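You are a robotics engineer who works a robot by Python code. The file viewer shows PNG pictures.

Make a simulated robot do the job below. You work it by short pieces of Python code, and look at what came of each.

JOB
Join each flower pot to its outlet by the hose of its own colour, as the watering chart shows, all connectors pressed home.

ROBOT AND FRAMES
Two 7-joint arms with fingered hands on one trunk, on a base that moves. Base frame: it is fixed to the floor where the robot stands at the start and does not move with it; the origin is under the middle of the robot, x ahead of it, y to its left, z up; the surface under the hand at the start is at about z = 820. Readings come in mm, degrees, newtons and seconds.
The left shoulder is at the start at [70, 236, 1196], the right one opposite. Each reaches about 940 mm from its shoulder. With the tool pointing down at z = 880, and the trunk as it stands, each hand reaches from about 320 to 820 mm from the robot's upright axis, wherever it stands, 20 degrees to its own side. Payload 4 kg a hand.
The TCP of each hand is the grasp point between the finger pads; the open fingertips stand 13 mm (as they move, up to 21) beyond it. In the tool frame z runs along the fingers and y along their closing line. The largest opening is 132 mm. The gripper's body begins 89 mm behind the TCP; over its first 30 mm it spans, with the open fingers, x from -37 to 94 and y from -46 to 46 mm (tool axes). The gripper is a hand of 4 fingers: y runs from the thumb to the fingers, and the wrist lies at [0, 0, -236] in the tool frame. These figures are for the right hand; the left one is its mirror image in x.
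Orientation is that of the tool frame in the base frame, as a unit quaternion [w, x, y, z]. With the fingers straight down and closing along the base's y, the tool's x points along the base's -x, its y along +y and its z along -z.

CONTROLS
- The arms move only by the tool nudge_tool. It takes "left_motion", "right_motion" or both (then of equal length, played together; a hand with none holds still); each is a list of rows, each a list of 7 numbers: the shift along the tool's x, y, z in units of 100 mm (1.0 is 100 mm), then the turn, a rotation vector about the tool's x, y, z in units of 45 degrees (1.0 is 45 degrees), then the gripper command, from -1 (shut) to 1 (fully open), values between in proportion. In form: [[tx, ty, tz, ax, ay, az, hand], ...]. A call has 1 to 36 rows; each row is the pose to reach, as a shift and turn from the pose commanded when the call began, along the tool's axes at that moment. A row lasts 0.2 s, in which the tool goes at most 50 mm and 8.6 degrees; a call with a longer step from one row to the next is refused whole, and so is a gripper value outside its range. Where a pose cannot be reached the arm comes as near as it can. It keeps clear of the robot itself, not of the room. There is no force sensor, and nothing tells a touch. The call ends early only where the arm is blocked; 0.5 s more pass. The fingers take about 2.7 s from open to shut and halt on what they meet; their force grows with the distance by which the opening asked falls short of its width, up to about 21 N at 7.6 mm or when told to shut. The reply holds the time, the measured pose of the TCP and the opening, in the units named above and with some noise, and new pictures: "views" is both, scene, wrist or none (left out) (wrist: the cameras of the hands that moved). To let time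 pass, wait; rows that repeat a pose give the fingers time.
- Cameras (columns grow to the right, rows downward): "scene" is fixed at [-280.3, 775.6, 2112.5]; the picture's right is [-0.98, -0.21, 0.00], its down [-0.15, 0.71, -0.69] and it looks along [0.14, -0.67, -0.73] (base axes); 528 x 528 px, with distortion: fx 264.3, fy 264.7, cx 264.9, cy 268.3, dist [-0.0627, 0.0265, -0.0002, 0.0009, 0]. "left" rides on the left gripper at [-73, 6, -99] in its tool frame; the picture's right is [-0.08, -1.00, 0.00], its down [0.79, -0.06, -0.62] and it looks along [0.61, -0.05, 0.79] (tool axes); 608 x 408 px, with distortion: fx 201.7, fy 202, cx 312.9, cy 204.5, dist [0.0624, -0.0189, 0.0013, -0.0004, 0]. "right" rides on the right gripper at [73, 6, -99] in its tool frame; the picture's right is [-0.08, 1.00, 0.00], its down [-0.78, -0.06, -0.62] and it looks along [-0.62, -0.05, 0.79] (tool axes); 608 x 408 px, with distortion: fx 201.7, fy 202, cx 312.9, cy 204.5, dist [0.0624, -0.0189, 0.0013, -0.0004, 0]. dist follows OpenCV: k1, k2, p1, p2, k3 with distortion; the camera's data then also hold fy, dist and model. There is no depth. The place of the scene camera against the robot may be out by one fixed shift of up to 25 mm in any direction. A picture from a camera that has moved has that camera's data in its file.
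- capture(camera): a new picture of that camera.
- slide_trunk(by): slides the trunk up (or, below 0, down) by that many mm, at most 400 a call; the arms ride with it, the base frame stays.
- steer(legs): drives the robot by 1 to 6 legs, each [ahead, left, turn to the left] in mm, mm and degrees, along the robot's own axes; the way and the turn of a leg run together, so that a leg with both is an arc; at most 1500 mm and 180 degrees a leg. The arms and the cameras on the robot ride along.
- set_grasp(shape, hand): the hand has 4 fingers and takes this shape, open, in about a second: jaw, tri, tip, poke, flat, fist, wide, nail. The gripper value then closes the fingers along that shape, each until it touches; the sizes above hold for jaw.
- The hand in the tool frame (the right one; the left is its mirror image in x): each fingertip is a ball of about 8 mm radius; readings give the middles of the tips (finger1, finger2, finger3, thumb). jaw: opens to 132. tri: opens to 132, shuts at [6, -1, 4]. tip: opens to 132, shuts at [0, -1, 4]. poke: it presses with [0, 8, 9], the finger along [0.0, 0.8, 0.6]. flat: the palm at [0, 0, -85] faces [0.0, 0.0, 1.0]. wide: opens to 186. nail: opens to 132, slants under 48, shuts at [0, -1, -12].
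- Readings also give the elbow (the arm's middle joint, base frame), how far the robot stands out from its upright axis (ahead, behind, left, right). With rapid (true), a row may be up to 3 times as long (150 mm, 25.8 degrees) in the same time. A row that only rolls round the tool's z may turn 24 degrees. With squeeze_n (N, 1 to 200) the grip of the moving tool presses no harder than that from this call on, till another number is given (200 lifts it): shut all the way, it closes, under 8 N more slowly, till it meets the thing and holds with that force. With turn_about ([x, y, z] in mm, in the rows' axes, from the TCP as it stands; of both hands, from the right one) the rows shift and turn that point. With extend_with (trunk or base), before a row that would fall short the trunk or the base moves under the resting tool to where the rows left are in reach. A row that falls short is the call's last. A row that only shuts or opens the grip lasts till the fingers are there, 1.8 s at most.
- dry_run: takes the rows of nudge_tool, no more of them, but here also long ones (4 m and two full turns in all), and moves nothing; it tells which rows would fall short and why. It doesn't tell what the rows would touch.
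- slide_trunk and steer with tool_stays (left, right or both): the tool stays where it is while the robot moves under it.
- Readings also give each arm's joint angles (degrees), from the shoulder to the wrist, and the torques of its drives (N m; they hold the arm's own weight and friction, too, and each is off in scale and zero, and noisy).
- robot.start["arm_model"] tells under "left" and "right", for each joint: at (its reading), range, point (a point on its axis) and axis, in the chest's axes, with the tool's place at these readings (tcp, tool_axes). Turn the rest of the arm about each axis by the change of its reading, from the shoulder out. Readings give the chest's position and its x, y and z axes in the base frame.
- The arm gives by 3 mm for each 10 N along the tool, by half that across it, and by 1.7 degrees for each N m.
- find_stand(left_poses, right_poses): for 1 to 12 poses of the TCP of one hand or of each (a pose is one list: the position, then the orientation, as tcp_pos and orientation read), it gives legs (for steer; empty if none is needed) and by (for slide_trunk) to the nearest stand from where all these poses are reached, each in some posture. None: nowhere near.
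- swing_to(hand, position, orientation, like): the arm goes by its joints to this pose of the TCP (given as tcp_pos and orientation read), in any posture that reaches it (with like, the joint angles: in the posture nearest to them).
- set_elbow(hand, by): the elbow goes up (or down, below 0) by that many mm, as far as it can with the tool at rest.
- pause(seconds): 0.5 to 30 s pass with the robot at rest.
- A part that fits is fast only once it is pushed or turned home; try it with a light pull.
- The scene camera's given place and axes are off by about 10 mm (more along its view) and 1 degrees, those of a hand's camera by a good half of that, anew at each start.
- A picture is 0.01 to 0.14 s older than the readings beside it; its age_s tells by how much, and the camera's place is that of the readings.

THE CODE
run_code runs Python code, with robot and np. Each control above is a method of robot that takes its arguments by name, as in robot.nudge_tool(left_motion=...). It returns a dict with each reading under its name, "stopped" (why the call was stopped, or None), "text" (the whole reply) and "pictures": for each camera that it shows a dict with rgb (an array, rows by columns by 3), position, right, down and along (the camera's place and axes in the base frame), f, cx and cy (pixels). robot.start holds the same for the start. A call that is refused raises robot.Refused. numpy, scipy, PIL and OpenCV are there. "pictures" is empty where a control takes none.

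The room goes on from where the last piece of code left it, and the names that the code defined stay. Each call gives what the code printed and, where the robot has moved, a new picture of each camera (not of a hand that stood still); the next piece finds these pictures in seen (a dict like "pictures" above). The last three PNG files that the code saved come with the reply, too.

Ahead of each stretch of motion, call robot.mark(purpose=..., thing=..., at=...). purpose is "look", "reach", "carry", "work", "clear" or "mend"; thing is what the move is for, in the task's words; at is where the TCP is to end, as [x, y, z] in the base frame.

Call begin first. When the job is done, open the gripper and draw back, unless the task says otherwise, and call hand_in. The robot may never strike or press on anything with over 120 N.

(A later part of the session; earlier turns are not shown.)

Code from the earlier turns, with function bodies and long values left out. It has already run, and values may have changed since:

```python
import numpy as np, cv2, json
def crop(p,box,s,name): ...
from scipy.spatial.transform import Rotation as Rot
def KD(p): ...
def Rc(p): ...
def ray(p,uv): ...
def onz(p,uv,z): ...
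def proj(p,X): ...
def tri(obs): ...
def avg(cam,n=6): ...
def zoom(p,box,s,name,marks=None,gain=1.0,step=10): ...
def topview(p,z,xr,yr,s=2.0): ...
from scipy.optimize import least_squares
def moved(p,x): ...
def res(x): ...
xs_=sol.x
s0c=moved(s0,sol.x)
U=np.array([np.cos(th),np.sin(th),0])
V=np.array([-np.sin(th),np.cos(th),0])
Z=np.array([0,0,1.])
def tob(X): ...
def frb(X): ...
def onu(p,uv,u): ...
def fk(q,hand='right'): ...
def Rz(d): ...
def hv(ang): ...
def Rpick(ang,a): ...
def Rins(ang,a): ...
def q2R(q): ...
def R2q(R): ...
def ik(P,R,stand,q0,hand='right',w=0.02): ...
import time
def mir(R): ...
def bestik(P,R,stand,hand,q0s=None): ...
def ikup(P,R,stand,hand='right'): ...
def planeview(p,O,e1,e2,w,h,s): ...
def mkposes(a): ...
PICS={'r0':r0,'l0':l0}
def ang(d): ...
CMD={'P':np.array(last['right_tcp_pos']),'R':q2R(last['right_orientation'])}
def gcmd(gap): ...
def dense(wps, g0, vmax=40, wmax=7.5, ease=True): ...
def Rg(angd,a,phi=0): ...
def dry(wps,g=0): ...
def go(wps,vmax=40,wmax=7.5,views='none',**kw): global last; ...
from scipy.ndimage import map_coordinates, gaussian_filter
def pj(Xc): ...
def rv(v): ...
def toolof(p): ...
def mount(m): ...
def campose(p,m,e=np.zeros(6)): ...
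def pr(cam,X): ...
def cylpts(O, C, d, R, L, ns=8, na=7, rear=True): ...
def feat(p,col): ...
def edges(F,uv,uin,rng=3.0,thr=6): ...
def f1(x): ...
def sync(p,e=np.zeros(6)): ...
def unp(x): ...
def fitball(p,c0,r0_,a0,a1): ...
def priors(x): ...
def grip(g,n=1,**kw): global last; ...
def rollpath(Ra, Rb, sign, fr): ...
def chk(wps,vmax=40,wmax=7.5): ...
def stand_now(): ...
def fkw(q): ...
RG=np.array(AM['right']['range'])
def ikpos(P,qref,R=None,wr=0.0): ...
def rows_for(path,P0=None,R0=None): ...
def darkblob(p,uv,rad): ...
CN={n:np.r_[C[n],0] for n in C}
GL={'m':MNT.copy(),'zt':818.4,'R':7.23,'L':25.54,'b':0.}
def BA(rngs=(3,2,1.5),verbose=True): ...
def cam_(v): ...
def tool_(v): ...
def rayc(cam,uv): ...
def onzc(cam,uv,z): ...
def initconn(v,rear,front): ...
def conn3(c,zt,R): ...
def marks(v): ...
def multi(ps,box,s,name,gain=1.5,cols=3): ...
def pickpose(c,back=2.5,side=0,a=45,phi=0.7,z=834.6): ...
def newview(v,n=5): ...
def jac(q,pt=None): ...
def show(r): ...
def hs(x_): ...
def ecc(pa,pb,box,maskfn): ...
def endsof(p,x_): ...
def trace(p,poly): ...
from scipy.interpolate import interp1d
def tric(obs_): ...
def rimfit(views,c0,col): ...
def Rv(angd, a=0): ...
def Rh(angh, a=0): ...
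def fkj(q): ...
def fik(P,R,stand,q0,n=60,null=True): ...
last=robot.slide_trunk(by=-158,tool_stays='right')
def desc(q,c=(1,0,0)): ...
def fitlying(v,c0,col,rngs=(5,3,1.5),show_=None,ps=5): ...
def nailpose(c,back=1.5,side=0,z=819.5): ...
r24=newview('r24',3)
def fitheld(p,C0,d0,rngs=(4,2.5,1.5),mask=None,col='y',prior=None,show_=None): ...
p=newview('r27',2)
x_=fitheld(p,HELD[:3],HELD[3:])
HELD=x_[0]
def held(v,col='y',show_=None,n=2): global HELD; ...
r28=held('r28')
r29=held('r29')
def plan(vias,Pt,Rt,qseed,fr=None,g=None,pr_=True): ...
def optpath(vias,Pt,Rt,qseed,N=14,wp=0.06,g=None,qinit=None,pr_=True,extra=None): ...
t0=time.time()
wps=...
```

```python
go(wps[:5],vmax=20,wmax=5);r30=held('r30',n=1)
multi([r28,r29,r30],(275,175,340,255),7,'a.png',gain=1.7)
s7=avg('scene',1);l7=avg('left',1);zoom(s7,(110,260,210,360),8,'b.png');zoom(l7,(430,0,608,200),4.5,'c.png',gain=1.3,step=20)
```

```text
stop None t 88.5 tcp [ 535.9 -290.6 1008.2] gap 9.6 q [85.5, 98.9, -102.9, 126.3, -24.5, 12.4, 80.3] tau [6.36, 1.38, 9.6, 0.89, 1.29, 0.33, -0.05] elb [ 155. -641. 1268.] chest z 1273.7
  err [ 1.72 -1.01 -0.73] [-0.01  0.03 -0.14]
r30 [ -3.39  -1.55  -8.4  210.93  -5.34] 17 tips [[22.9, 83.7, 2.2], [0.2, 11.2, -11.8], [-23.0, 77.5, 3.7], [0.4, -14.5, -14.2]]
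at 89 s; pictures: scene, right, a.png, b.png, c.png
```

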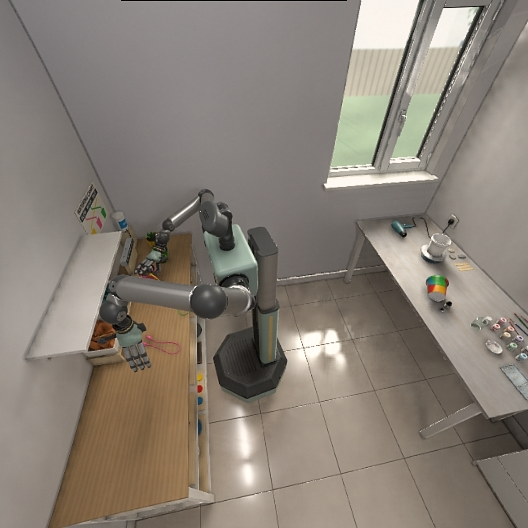

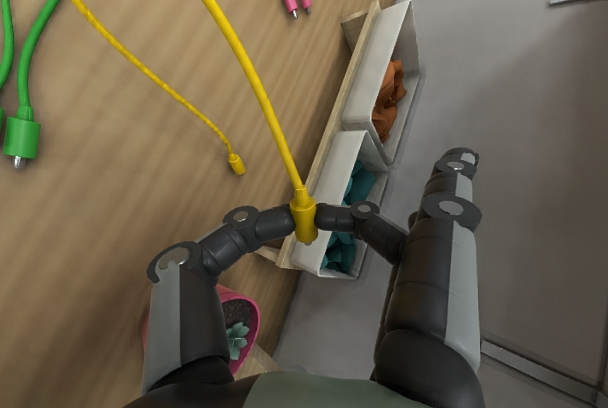

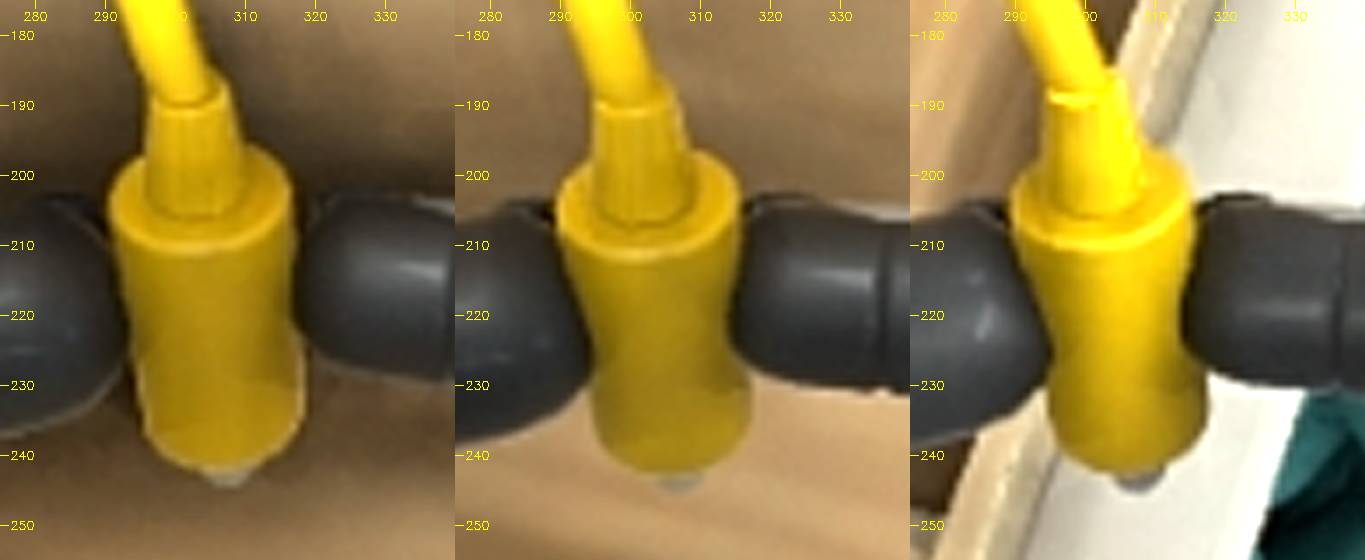

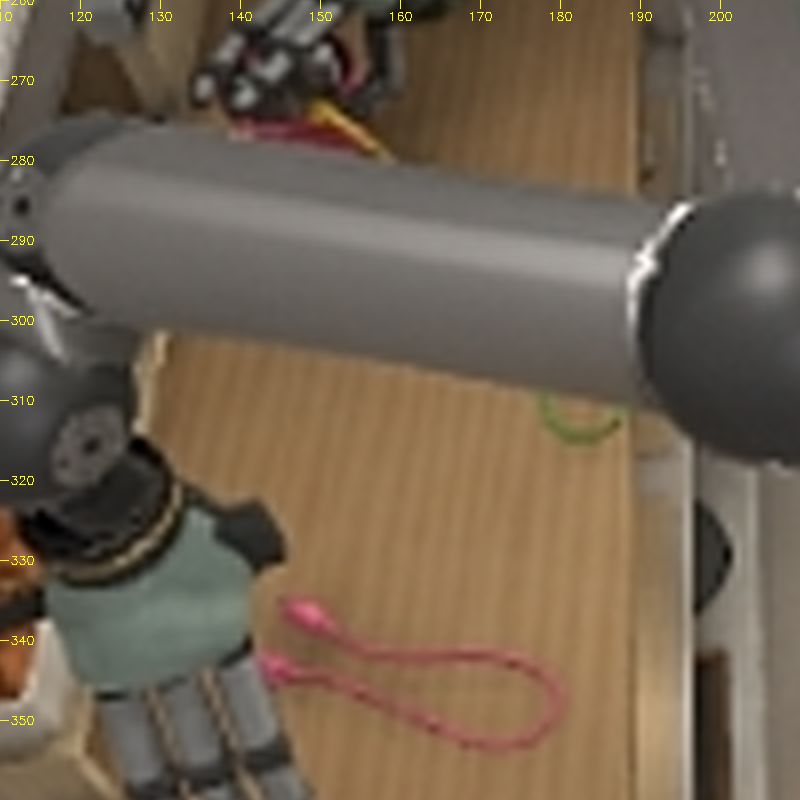

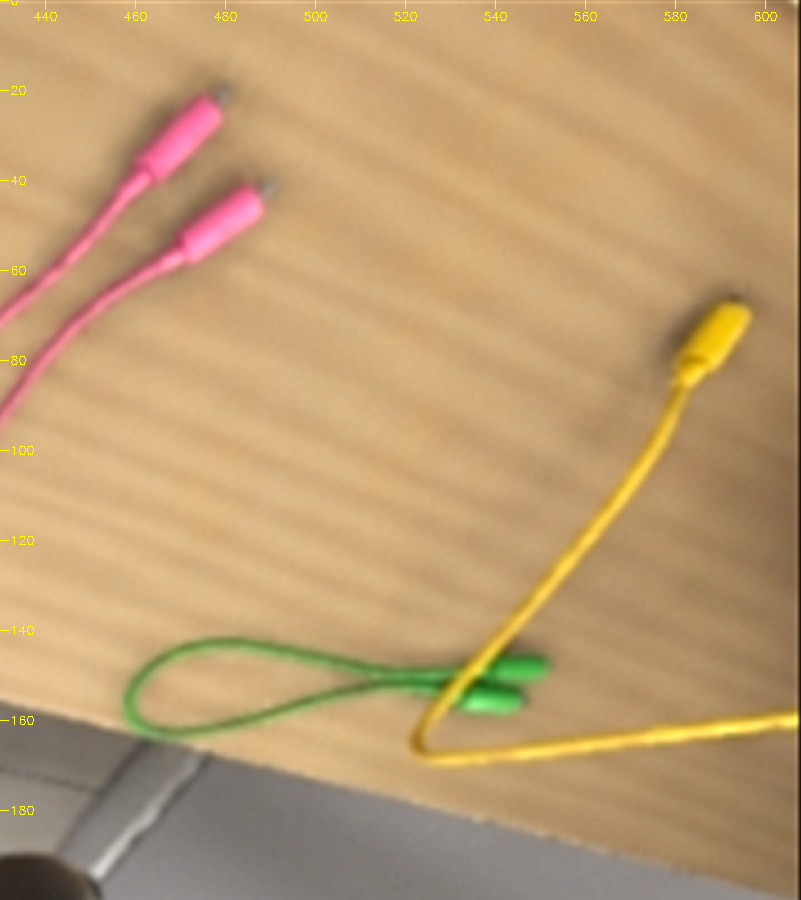

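```python
last=robot.set_elbow(hand='right',by=-180);show(last)
rest=[(P+Z*dz-U*du,R,g) for (P,R,g),dz,du in zip(wps[5:],[25,45,55,50,45,35,25],[5,10,15,15,15,15,15])]
r=chk(rest)
```

```text
stop None t 91.2 tcp [ 535.8 -290.3 1007.9] gap 9.6 q [142.2, 108.5, -146.3, 125.4, -44.3, 10.0, 75.3] tau [5.64, -10.77, 9.6, 1.32, 1.32, 0.35, 0.0] elb [ 144. -633. 1184.] chest z 1271.7
20 rows: right hand would fall short: row 16, 17, 18, 19, 20 (row 16: joint 2, 3 at its end (1 is at the shoulder); short by 9.0 mm and 4.0 degrees; another posture of the arm reaches the last pose; with extend_with the robot looks for a place from which the rows are in reach)
at 91 s; pictures: scene
```

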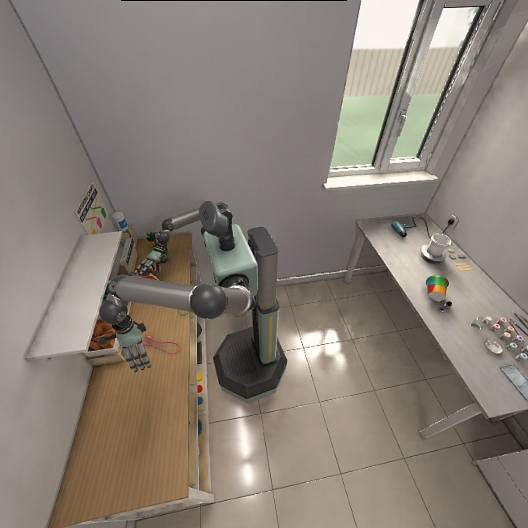

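```python
qn=np.array(last['right_joint angles']);st=(np.array(last['chest position']),33.4)
res_=[]
for k,(P,R,g) in enumerate([(CMD['P'],CMD['R'],-1)]+rest):
    for q2 in (80,65,50,35,20):
        q,e,mg,J=fik(P,R,st,[-35,q2,40,126,-40,10,80],null=False)
        if e>1: continue
        T=np.array([tob(fkw(qn+(q-qn)*f)[0]) for f in np.linspace(0,1,21)]);L_=T[0]+(T[-1]-T[0])*np.linspace(0,1,21)[:,None]
        res_.append((np.linalg.norm(T-L_,axis=1).max().round(),k,q.round(),round(mg),T.min(0).round(),T.max(0).round()))
for o in sorted(res_,key=lambda o:o[0])[:14]: print(o)
```

```text
(np.float64(64.0), 0, array([-40.,  73.,  35., 126., -42.,  10.,  76.]), 18, array([ 533., -338., 1008.]), array([ 543., -227., 1024.]))
(np.float64(65.0), 0, array([-39.,  72.,  34., 125., -43.,  10.,  76.]), 19, array([ 533., -338., 1008.]), array([ 543., -225., 1024.]))
(np.float64(70.0), 0, array([-35.,  70.,  32., 125., -46.,   9.,  75.]), 19, array([ 534., -336., 1008.]), array([ 544., -221., 1025.]))
(np.float64(77.0), 0, array([-30.,  67.,  30., 125., -51.,   8.,  74.]), 19, array([ 534., -335., 1008.]), array([ 545., -215., 1027.]))
(np.float64(84.0), 0, array([-25.,  64.,  28., 125., -55.,   7.,  73.]), 19, array([ 534., -333., 1008.]), array([ 547., -208., 1029.]))
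(np.float64(169.0), 1, array([-43.,  54.,  49., 129., -49.,  12.,  82.]), 15, array([ 519., -338., 1009.]), array([ 542., -157., 1071.]))
(np.float64(169.0), 1, array([-43.,  54.,  49., 129., -49.,  12.,  82.]), 15, array([ 519., -338., 1009.]), array([ 542., -157., 1071.]))
(np.float64(171.0), 1, array([-41.,  53.,  49., 129., -51.,  11.,  81.]), 15, array([ 520., -338., 1009.]), array([ 542., -155., 1073.]))
(np.float64(172.0), 1, array([-40.,  52.,  49., 129., -52.,  11.,  81.]), 15, array([ 520., -338., 1009.]), array([ 543., -155., 1075.]))
(np.float64(176.0), 1, array([-37.,  50.,  48., 129., -56.,  10.,  80.]), 15, array([ 520., -338., 1009.]), array([ 544., -152., 1079.]))
(np.float64(262.0), 2, array([-47.,  39.,  59., 133., -46.,  13.,  89.]), 11, array([ 500., -390., 1009.]), array([ 542.,  -99., 1129.]))
(np.float64(264.0), 2, array([-46.,  38.,  59., 133., -48.,  12.,  89.]), 11, array([ 501., -390., 1009.]), array([ 543.,  -98., 1132.]))
(np.float64(264.0), 2, array([-46.,  38.,  59., 133., -48.,  13.,  89.]), 11, array([ 501., -390., 1009.]), array([ 543.,  -98., 1131.]))
(np.float64(266.0), 2, array([-43.,  37.,  59., 133., -51.,  12.,  88.]), 11, array([ 502., -390., 1009.]), array([ 544.,  -97., 1137.]))
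at 91 s; pictures: none, as the robot has not moved
```

```python
last=robot.swing_to(hand='right',position=CMD['P'].tolist(),orientation=R2q(CMD['R']),like=[-35,70,32,125,-46,9,75]);show(last)
r31=held('r31',n=1);sync(r31)
r=chk(rest)
multi([r29,r30,r31],(275,175,340,255),7,'a.png',gain=1.7)
```

```text
stop None t 99.2 tcp [ 534.2 -290.1 1009.6] gap 9.3 q [-36.1, 70.3, 33.2, 125.7, -45.9, 9.7, 75.0] tau [6.47, 12.62, 9.07, 2.38, 1.29, 0.31, -0.02] elb [ 141. -630. 1175.] chest z 1272.6
r31 [  0.46  -2.49 -12.52 229.52  -9.07] 20 tips [[23.0, 85.7, 1.0], [0.2, 11.2, -11.8], [-23.0, 77.5, 3.7], [-0.7, -13.9, -13.5]]
20 rows: every row is in reach
at 100 s; pictures: scene, a.png
```

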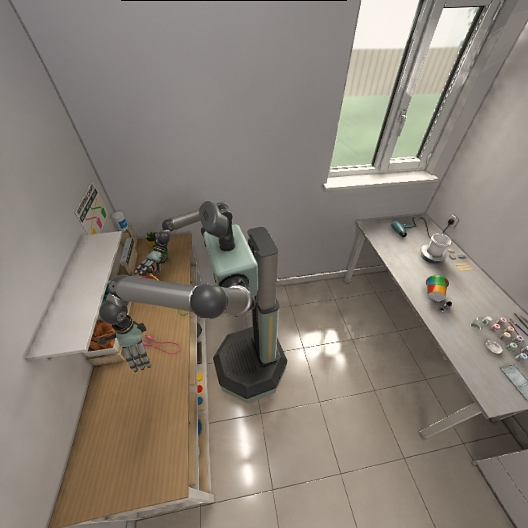

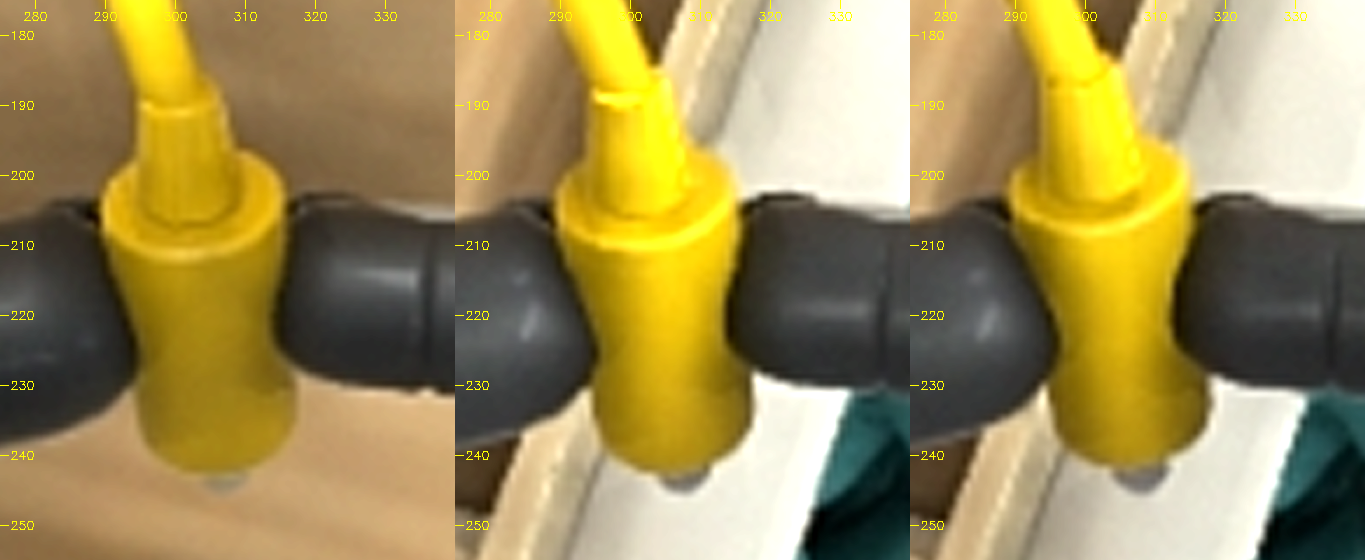

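```python
go(rest,vmax=25,wmax=5);r32=newview('r32',1)
multi([r30,r31,r32],(275,175,340,255),7,'a.png',gain=1.7)
s7=avg('scene',1);zoom(s7,(110,200,210,300),8,'b.png')
```

```text
stop None t 106.5 tcp [ 435.4 -661.3 1066.5] gap 8.6 q [-20.4, -11.2, 54.1, 136.5, 1.1, -25.9, 99.7] tau [0.07, 5.21, 1.93, 7.85, -0.05, 1.08, -0.02] elb [  13. -271.  941.] chest z 1273.0
  err [ 0.41 -1.27  1.5 ] [ 0.07  0.25 -0.32]
at 107 s; pictures: scene, right, a.png, b.png
```

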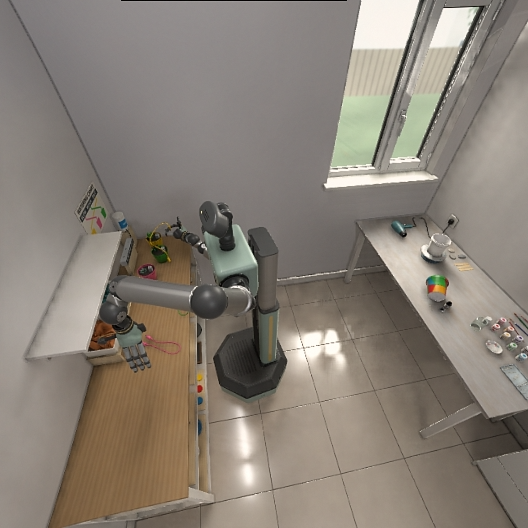

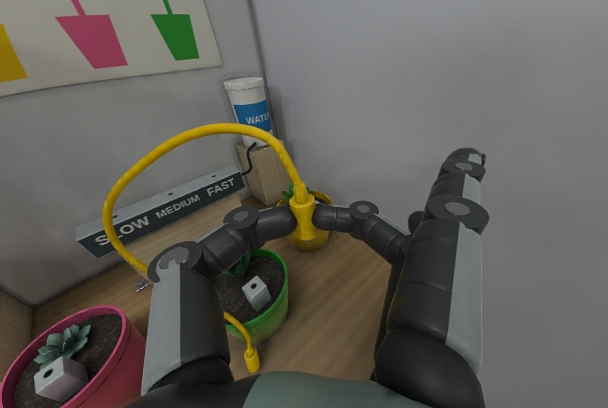

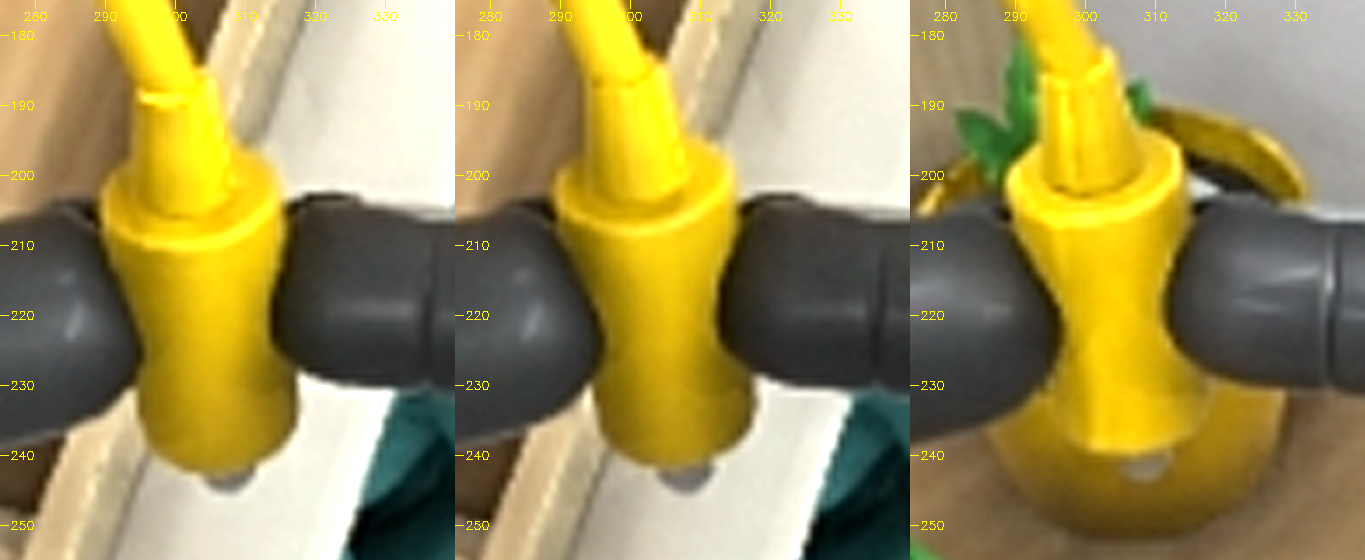

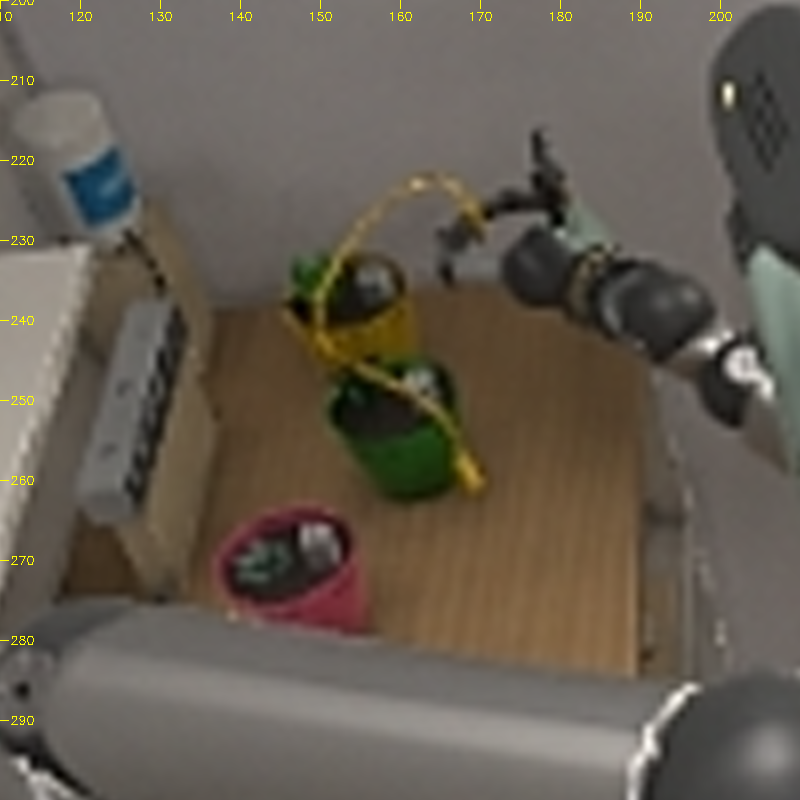

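```python
s32=moved(s7,xs_)
for n,a_,b_ in [('free',(252,360),(168.6,259.3)),('top',(215,129),(163,222.5)),('side',(107,215),(151,235)),('apex',(146,277),(152,244))]:
    X,e=tric([('r32',a_),(s32,b_)]);print(n,tob(X).round(),e)
zoom(r32,(278,172,332,252),12,'a.png',gain=1.3,step=5);zoom(r31,(278,172,332,252),12,'b.png',gain=1.15,step=5);zoom(r24,(295,170,345,245),12,'c.png',gain=1.4,step=5)
```

```text
free [ 486. -587.  840.] [0.4, 0.4]
top [ 453. -631. 1120.] [0.4, 0.4]
side [ 533. -574. 1070.] [6.0, 6.0]
apex [ 542. -563. 1004.] [8.4, 8.4]
at 107 s; pictures: a.png, b.png, c.png
```

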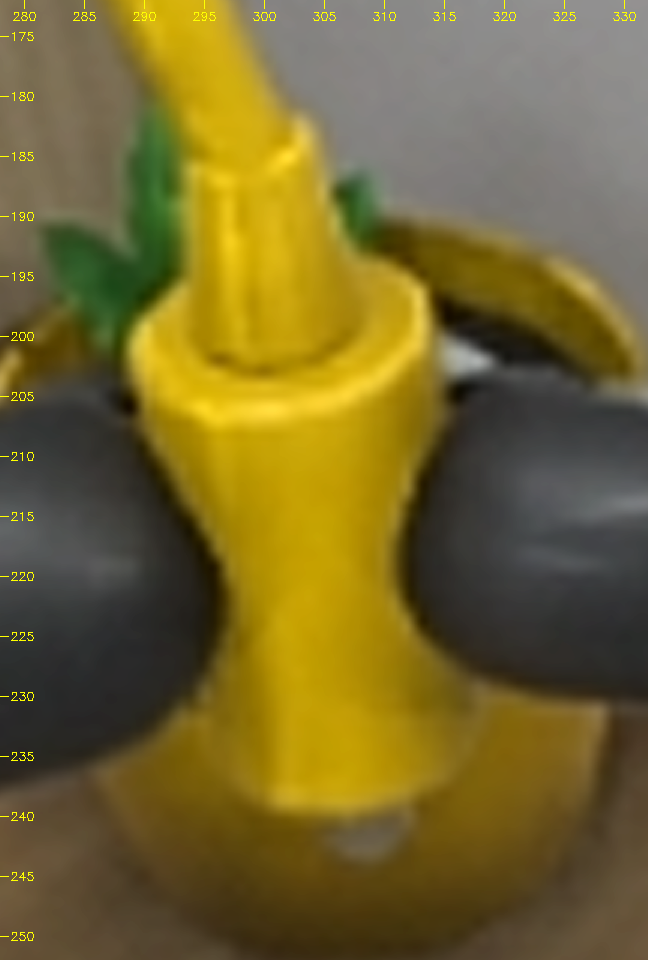

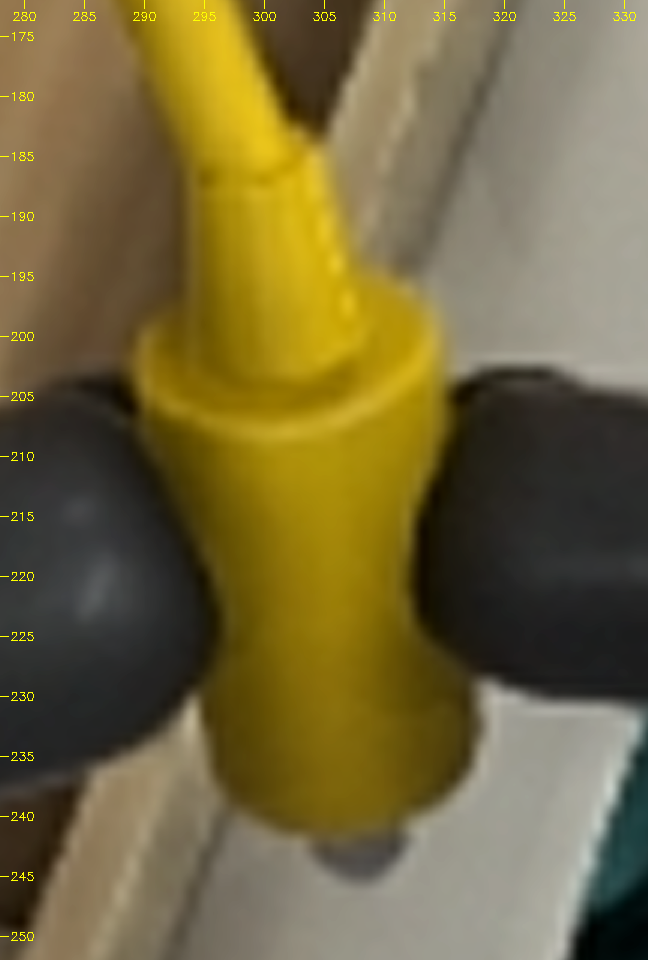

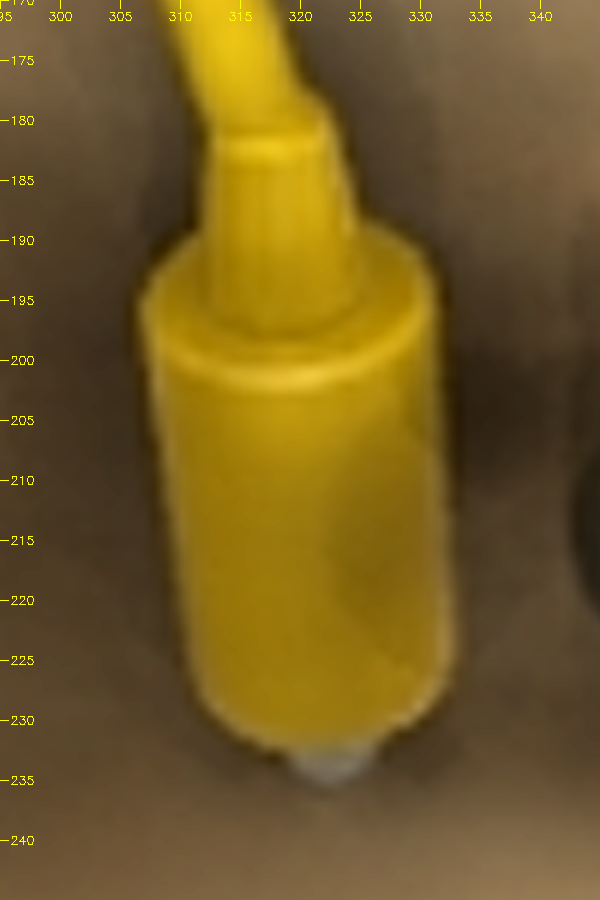

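```python
MP={'R':7.3,'L':25.7,'bv':0.7,'ps':19.7,'pr':2.5,'rs':22.0,'r0':4.0,'r1':3.1,'hl':0.0}
def model_pts(O,C,d,M):
    # returns 3D points, inner points, sphere radius to add, kind
    R,L,bv=M['R']-M['bv'],M['L']-2*M['bv'],M['bv']
    w=C-O;wp=w-d*(w@d);D=np.linalg.norm(wp);e1=-wp/D;e2=np.cross(d,e1);a0=np.arccos(R/D);wn=w/np.linalg.norm(w)
    P=[];I=[];A=[];K=[]
    for sg in (1,-1):
        for s in np.linspace(-L/2+1,L/2-1,14): P.append(C+d*s+R*(np.cos(a0)*e1+sg*np.sin(a0)*e2));I.append(P[-1]-sg*e2);A.append(bv);K.append(0)
    for end in (1,-1):
        Ce=C+d*end*L/2;vis=((O-Ce)@(d*end))>0
        for a_ in (np.linspace(-1.15,1.15,13) if end>0 else [-1.3,-1.15,-1.0,-0.85,0.85,1.0,1.15,1.3]):
            n=(-np.cos(a_) if vis else np.cos(a_))*e1+np.sin(a_)*e2;t=np.cross(d,n);p=Ce+R*n;nn=np.cross(t,p-O);nn/=np.linalg.norm(nn)
            if nn@(n*0.5+d*end)<0: nn=-nn
            P.append(p);I.append(p-nn);A.append(bv);K.append(1 if end>0 else 2)
    Cp=C+d*M['ps'];wv=(Cp-O)/np.linalg.norm(Cp-O);dn=d-wv*(d@wv);dn/=np.linalg.norm(dn)
    for a_ in np.linspace(-1.1,1.1,9): n=np.cos(a_)*dn+np.sin(a_)*e2;P.append(Cp+n*M['pr']);I.append(Cp);A.append(0);K.append(3)
    for sg in (1,-1):
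        for f in (0.55,0.7,0.85): P.append(C-d*(M['L']/2+(M['rs']-M['L']/2)*f)+sg*e2*(M['r0']+(M['r1']-M['r0'])*f));I.append(P[-1]-sg*e2);A.append(0);K.append(4)
    Ce=C-d*L/2
    for a_ in np.linspace(-0.8,0.8,9):
        n=np.cos(a_)*e1+np.sin(a_)*e2;p=Ce+R*n+(n-d)*bv*0.707;nn=np.cross(np.cross(d,n),p-O);nn/=np.linalg.norm(nn)
        if nn@d<0: nn=-nn
        P.append(p);I.append(p-nn);A.append(M['hl']);K.append(5)
    P=np.array(P);I=np.array(I);A=np.array(A);return P+(P-I)/np.linalg.norm(P-I,axis=1,keepdims=True)*A[:,None],I,np.array(K)
def find_edges(p,col,uv,ui,K,rg,skip=None):
    im=p['rgb'].astype(float);F=feat(p,col);G=im.max(2);Sat=(im.max(2)-im.min(2))/(im.max(2)+1)
    n=uv-ui;n/=np.linalg.norm(n,axis=1,keepdims=True)
    e,_,ok=edges(F,uv,uv-n,rg,5)
    def at(Im,q): return map_coordinates(Im,q.T[::-1],order=1)
    ok&=~((at(G,e+n*1.8)<75)&(at(Sat,e+n*1.8)<0.28))
    k=K==3
    if k.any():
        ts=np.arange(-rg,rg+.01,0.1);Q=uv[k][:,None]+n[k][:,None]*ts[None,:,None]
        pf=np.stack([map_coordinates(im[...,c],[Q[...,1],Q[...,0]],order=3) for c in range(3)],-1);g=np.linalg.norm(pf[:,10:]-pf[:,:-10],axis=2);j=g.argmax(1)
        e[k]=uv[k]+n[k]*ts[5:-5][j][:,None];ok[k]=(j>0)&(j<g.shape[1]-1)&(g.max(1)>8)&(at(F,e[k]-n[k]*1.3)<18)
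    k=K==5
    ts=np.arange(-rg,rg+.01,0.1);Q=uv[k][:,None]+n[k][:,None]*ts[None,:,None];Y=im.sum(2)
    def pf(o): return map_coordinates(Y,[Q[...,1]+n[k][:,1:2]*o,Q[...,0]+n[k][:,0:1]*o],order=3)
    g=pf(0)-(pf(1.5)+pf(-1.5))/2;j=g.argmax(1);e[k]=uv[k]+n[k]*ts[j][:,None];ok[k]=(j>0)&(j<len(ts)-1)&(g.max(1)>10)
    if skip: ok&=~skip(uv,K)
    return e,n,ok
def dvec(a,b): a,b=np.radians([a,b]);return np.array([np.cos(a)*np.cos(b),np.sin(b),np.sin(a)*np.cos(b)])
SG=np.array([0.3,0.3,0.35,0.3,0.4,0.5])
# calibration: y2 lying flat, seen from above (r2,r3) and obliquely (r23..r27); y1 from above (r10,r11,r15,r16)
CAL={'r3':np.r_[CN['y2'][:3],0],'r23':np.array([610.3,-101,27.5,0]),'r24':np.array([611,-101,28,0]),'r26':np.array([613.8,-106,28,0]),'r27':np.array([613.8,-106,28,0]),'r15':np.array([582.6,-205.7,-25.6,8.5]),'r16':np.array([582.6,-205,-25.6,8.5])}
for v in CAL: CAL[v]=fitlying(v,CAL[v],'y',ps=0.5 if CAL[v][3]==0 else 8)[0][:4]
keys=list(MP);vsC=list(CAL);xc=np.r_[[MP[k] for k in keys],0,np.ravel([np.r_[CAL[v],0] for v in vsC])];xc0=xc.copy()
def poseC(x,i,M): c=x[10+5*i:15+5*i];return conn3(c[:4],GL['zt']+c[4],M['R'])
for rg in (2,1.5,1.2):
    M=dict(zip(keys,xc));ED=[]
    for i,v in enumerate(vsC):
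        c=cam_(v);P,I,K=model_pts(c[0],*poseC(xc,i,M),M);e,n,ok=find_edges(PICS[v],'y',pr(c,P),pr(c,I),K,rg)
        if v in('r3','r15','r16'): ok&=K!=5
        ED.append((c,e,n,ok,K))
    def f(x):
        M=dict(zip(keys,x));r=[(x[:9]-xc0[:9])/[.5,1,.3,1,.3,.2,.5,.5,.5],[x[9]/0.1]]
        for i,(c,e,n,ok,K) in enumerate(ED):
            P,I,_=model_pts(c[0],*poseC(x,i,M),M);r+=[((((pr(c,P)-e)*n).sum(1)+x[9])/SG[K])[ok],[x[14+5*i]/0.5,(x[13+5*i]-(8.5 if vsC[i] in('r15','r16') else 0))/(2 if vsC[i] in('r15','r16') else 0.5)]]
        return np.concatenate(r)
    s=least_squares(f,xc,loss='soft_l1',max_nfev=12);xc=s.x
MP=dict(zip(keys,xc[:9]));EB=xc[9];print({k:round(v,2) for k,v in MP.items()},EB,np.std(s.fun))
for i,v in enumerate(vsC): print(v,xc[10+5*i:15+5*i],ED[i][3].sum())
def fith(p,x0,col='y',rngs=(3,2,1.5),skip=None,show_=None,prior=None,pm=None):
    mt=mount(GL['m']);x=np.array(x0,float);pm=x.copy() if pm is None else np.array(pm,float);prior=np.array(prior if prior is not None else [10,10,10,10,10.])
    for rg in rngs:
        P,I,K=model_pts(mt[0],x[:3],dvec(*x[3:]),MP);e,n,ok=find_edges(p,col,pr(mt,P),pr(mt,I),K,rg,skip)
        s=least_squares(lambda x:np.r_[((((pr(mt,model_pts(mt[0],x[:3],dvec(*x[3:]),MP)[0])-e)*n).sum(1)+EB)/SG[K])[ok],(x-pm)/prior],x,loss='soft_l1');x=s.x
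    cov=np.linalg.inv(s.jac.T@s.jac);tip=x[:3]+dvec(*x[3:])*(MP['ps']+MP['pr'])
    if show_:
        c=pr(mt,x[:3])[0].astype(int);zoom(p,(c[0]-30,c[1]-42,c[0]+30,c[1]+38),11,show_,marks=pr(mt,model_pts(mt[0],x[:3],dvec(*x[3:]),MP)[0])[ok],gain=1.25,step=10)
    print('held',x,'sd',np.sqrt(np.diag(cov)),'tip',tip,'n',np.bincount(K[ok],minlength=6),'rms %.2f'%np.std(s.fun));return x
x_=np.array([-2.5,1.5,-11,180,0])
for v in ['r27','r28','r29','r30','r31','r32']: x_=fith(PICS[v],x_,show_={'r29':'a.png','r31':'b.png','r32':'c.png'}.get(v))
```

```text
numpy/_core/_methods.py:222: RuntimeWarning: Degrees of freedom <= 0 for slice
  ret = _var(a, axis=axis, dtype=dtype, out=out, ddof=ddof,
numpy/_core/_methods.py:180: RuntimeWarning: invalid value encountered in divide
  arrmean = um.true_divide(arrmean, div, out=arrmean,
numpy/_core/_methods.py:214: RuntimeWarning: invalid value encountered in scalar divide
  ret = ret.dtype.type(ret / rcount)
{'R': np.float64(7.12), 'L': np.float64(25.78), 'bv': np.float64(0.66), 'ps': np.float64(19.69), 'pr': np.float64(2.53), 'rs': np.float64(21.99), 'r0': np.float64(4.23), 'r1': np.float64(2.82), 'hl': np.float64(0.14)} -0.031444337322707044 0.689373426516453
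r3 [581.64 -84.29 -37.29  -0.15   0.17] 64
r23 [611.68 -99.98  28.03  -0.35  -2.53] 73
r24 [ 611.58 -100.81   27.9    -0.23   -0.26] 70
r26 [ 613.86 -105.49   26.27   -0.92    0.43] 63
r27 [ 614.43 -106.26   26.36   -0.52    0.15] 59
r15 [ 582.72 -205.76  -26.1    11.74    0.47] 64
r16 [ 585.89 -204.5   -26.22   11.58   -0.33] 64
held [ -1.88   1.64 -11.33 178.48  -0.57] sd [0.4  0.07 0.41 0.36 0.2 ] tip [-24.09   1.42 -10.74] n [22 11  8  9  6  9] rms 1.01
held [ -1.41   0.08 -11.   179.22  -1.47] sd [0.39 0.08 0.41 0.35 0.2 ] tip [-23.61  -0.49 -10.7 ] n [22 13  8  9  6  9] rms 1.00
held [ -2.06  -0.49 -11.02 179.43  -0.86] sd [0.45 0.09 0.46 0.39 0.22] tip [-24.26  -0.83 -10.8 ] n [12 12  8  8  6  9] rms 0.97
held [ -2.2   -0.49 -10.39 181.13   0.19] sd [0.39 0.08 0.41 0.38 0.21] tip [-24.41  -0.42 -10.83] n [13 10  8  9  6  9] rms 0.84
held [ -2.17  -0.54  -9.42 184.16   0.95] sd [0.44 0.09 0.48 0.43 0.21] tip [-24.32  -0.17 -11.03] n [8 6 8 9 6 9] rms 0.73
held [ -2.57  -0.7   -7.69 184.04   2.31] sd [0.61 0.12 0.62 0.47 0.28] tip [-24.71   0.2   -9.26] n [8 9 6 9 2 9] rms 0.85
at 107 s; pictures: a.png, b.png, c.png
```

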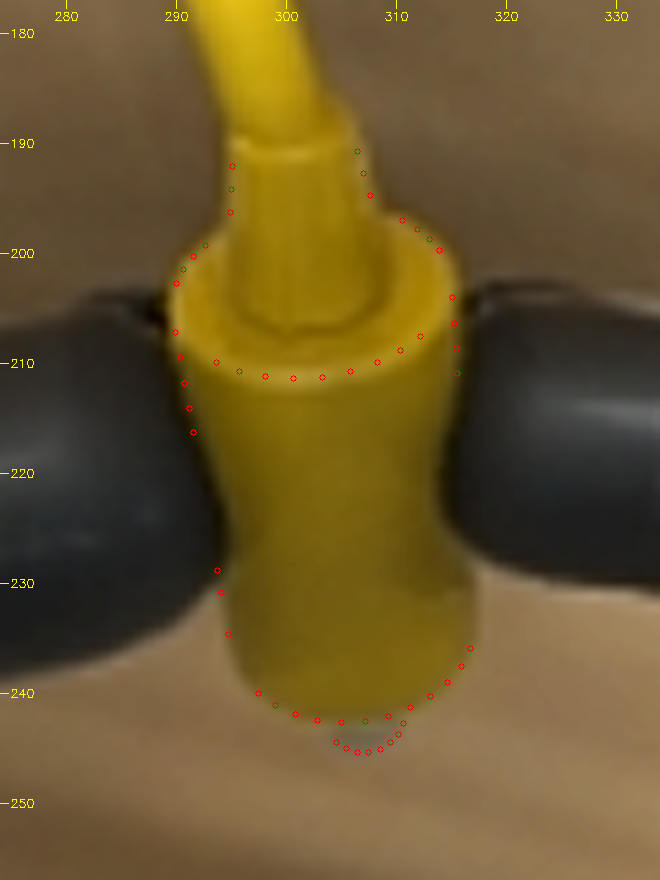

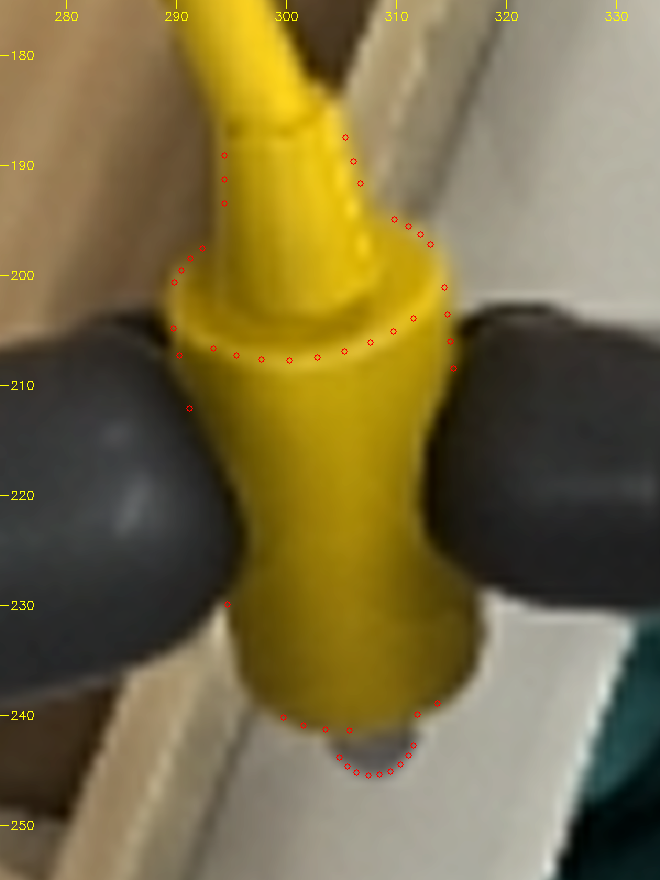

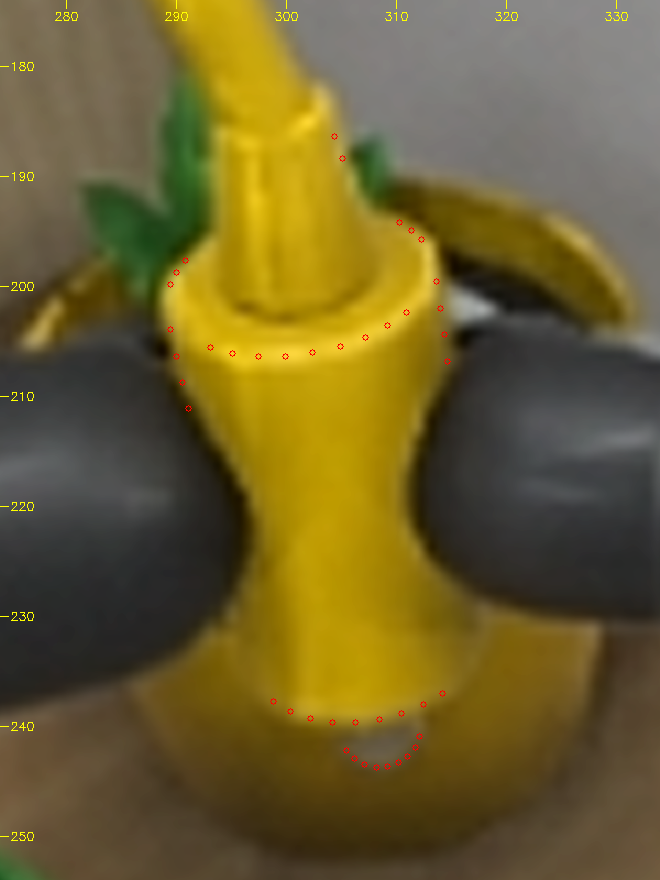

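```python
HELD=x_.copy()
print(tob(onzc(cam_('r32'),(319.5,202),924.4)),tob(onz(s0c,(156.5,234.3),924.4)),tob(onzc(cam_('r0'),(207.5,260.5),924.4)))
def Rvert(h,H,keep=0.0):
    d=dvec(*H[3:]);t=np.array([-1.,0,0]);ax=np.cross(d,t);return Rh(h)@Rot.from_rotvec(ax/np.linalg.norm(ax)*np.arcsin(np.linalg.norm(ax))*(1-keep)).as_matrix()
def tipof(H): return H[:3]+dvec(*H[3:])*(MP['ps']+MP['pr'])
YS=frb((563,-772,924.4))
Rt=Rvert(-38,HELD);Pt=YS+Z*26-Rt@tipof(HELD);print(tob(Pt),tob(Rt@dvec(*HELD[3:])))
sync(r32)
wps=[(frb((395,-700,1082)),Rh(-45),-1),(frb((392,-755,1078)),Rh(-45),-1),(frb((450,-762,1020)),Rh(-42),-1),(Pt+Z*15-U*25,Rt,-1),(Pt,Rt,-1)]
r=chk(wps,28,5)
if 'every row' in r['text']:
    go(wps,28,5);r33=newview('r33',1);HELD=fith(r33,HELD,show_='a.png');zoom(r33,(255,225,375,335),8,'b.png',gain=1.3)
```

```text
[ 563.59 -796.51  924.4 ] [ 564.22 -775.27  924.4 ] [ 572.49 -779.02  924.4 ]
[ 568.41 -777.26  975.69] [-0. -0. -1.]
12 rows: every row is in reach
stop None t 110.6 tcp [ 573.4 -775.6  972.9] gap 8.6 q [-8.5, 12.7, 51.2, 93.5, -1.7, -3.5, 107.2] tau [4.22, 13.33, 3.26, 8.8, 0.29, 0.9, -0.09] elb [ 107. -402.  940.] chest z 1272.6
  err [ 4.97  1.7  -2.79] [ 0.05  0.08 -0.19]
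held [ -2.41  -0.58  -8.   184.05   2.32] sd [0.42 0.09 0.45 0.44 0.28] tip [-24.55   0.32  -9.56] n [ 9 12  7  9  6  9] rms 1.05
at 111 s; pictures: scene, right, a.png, b.png
```

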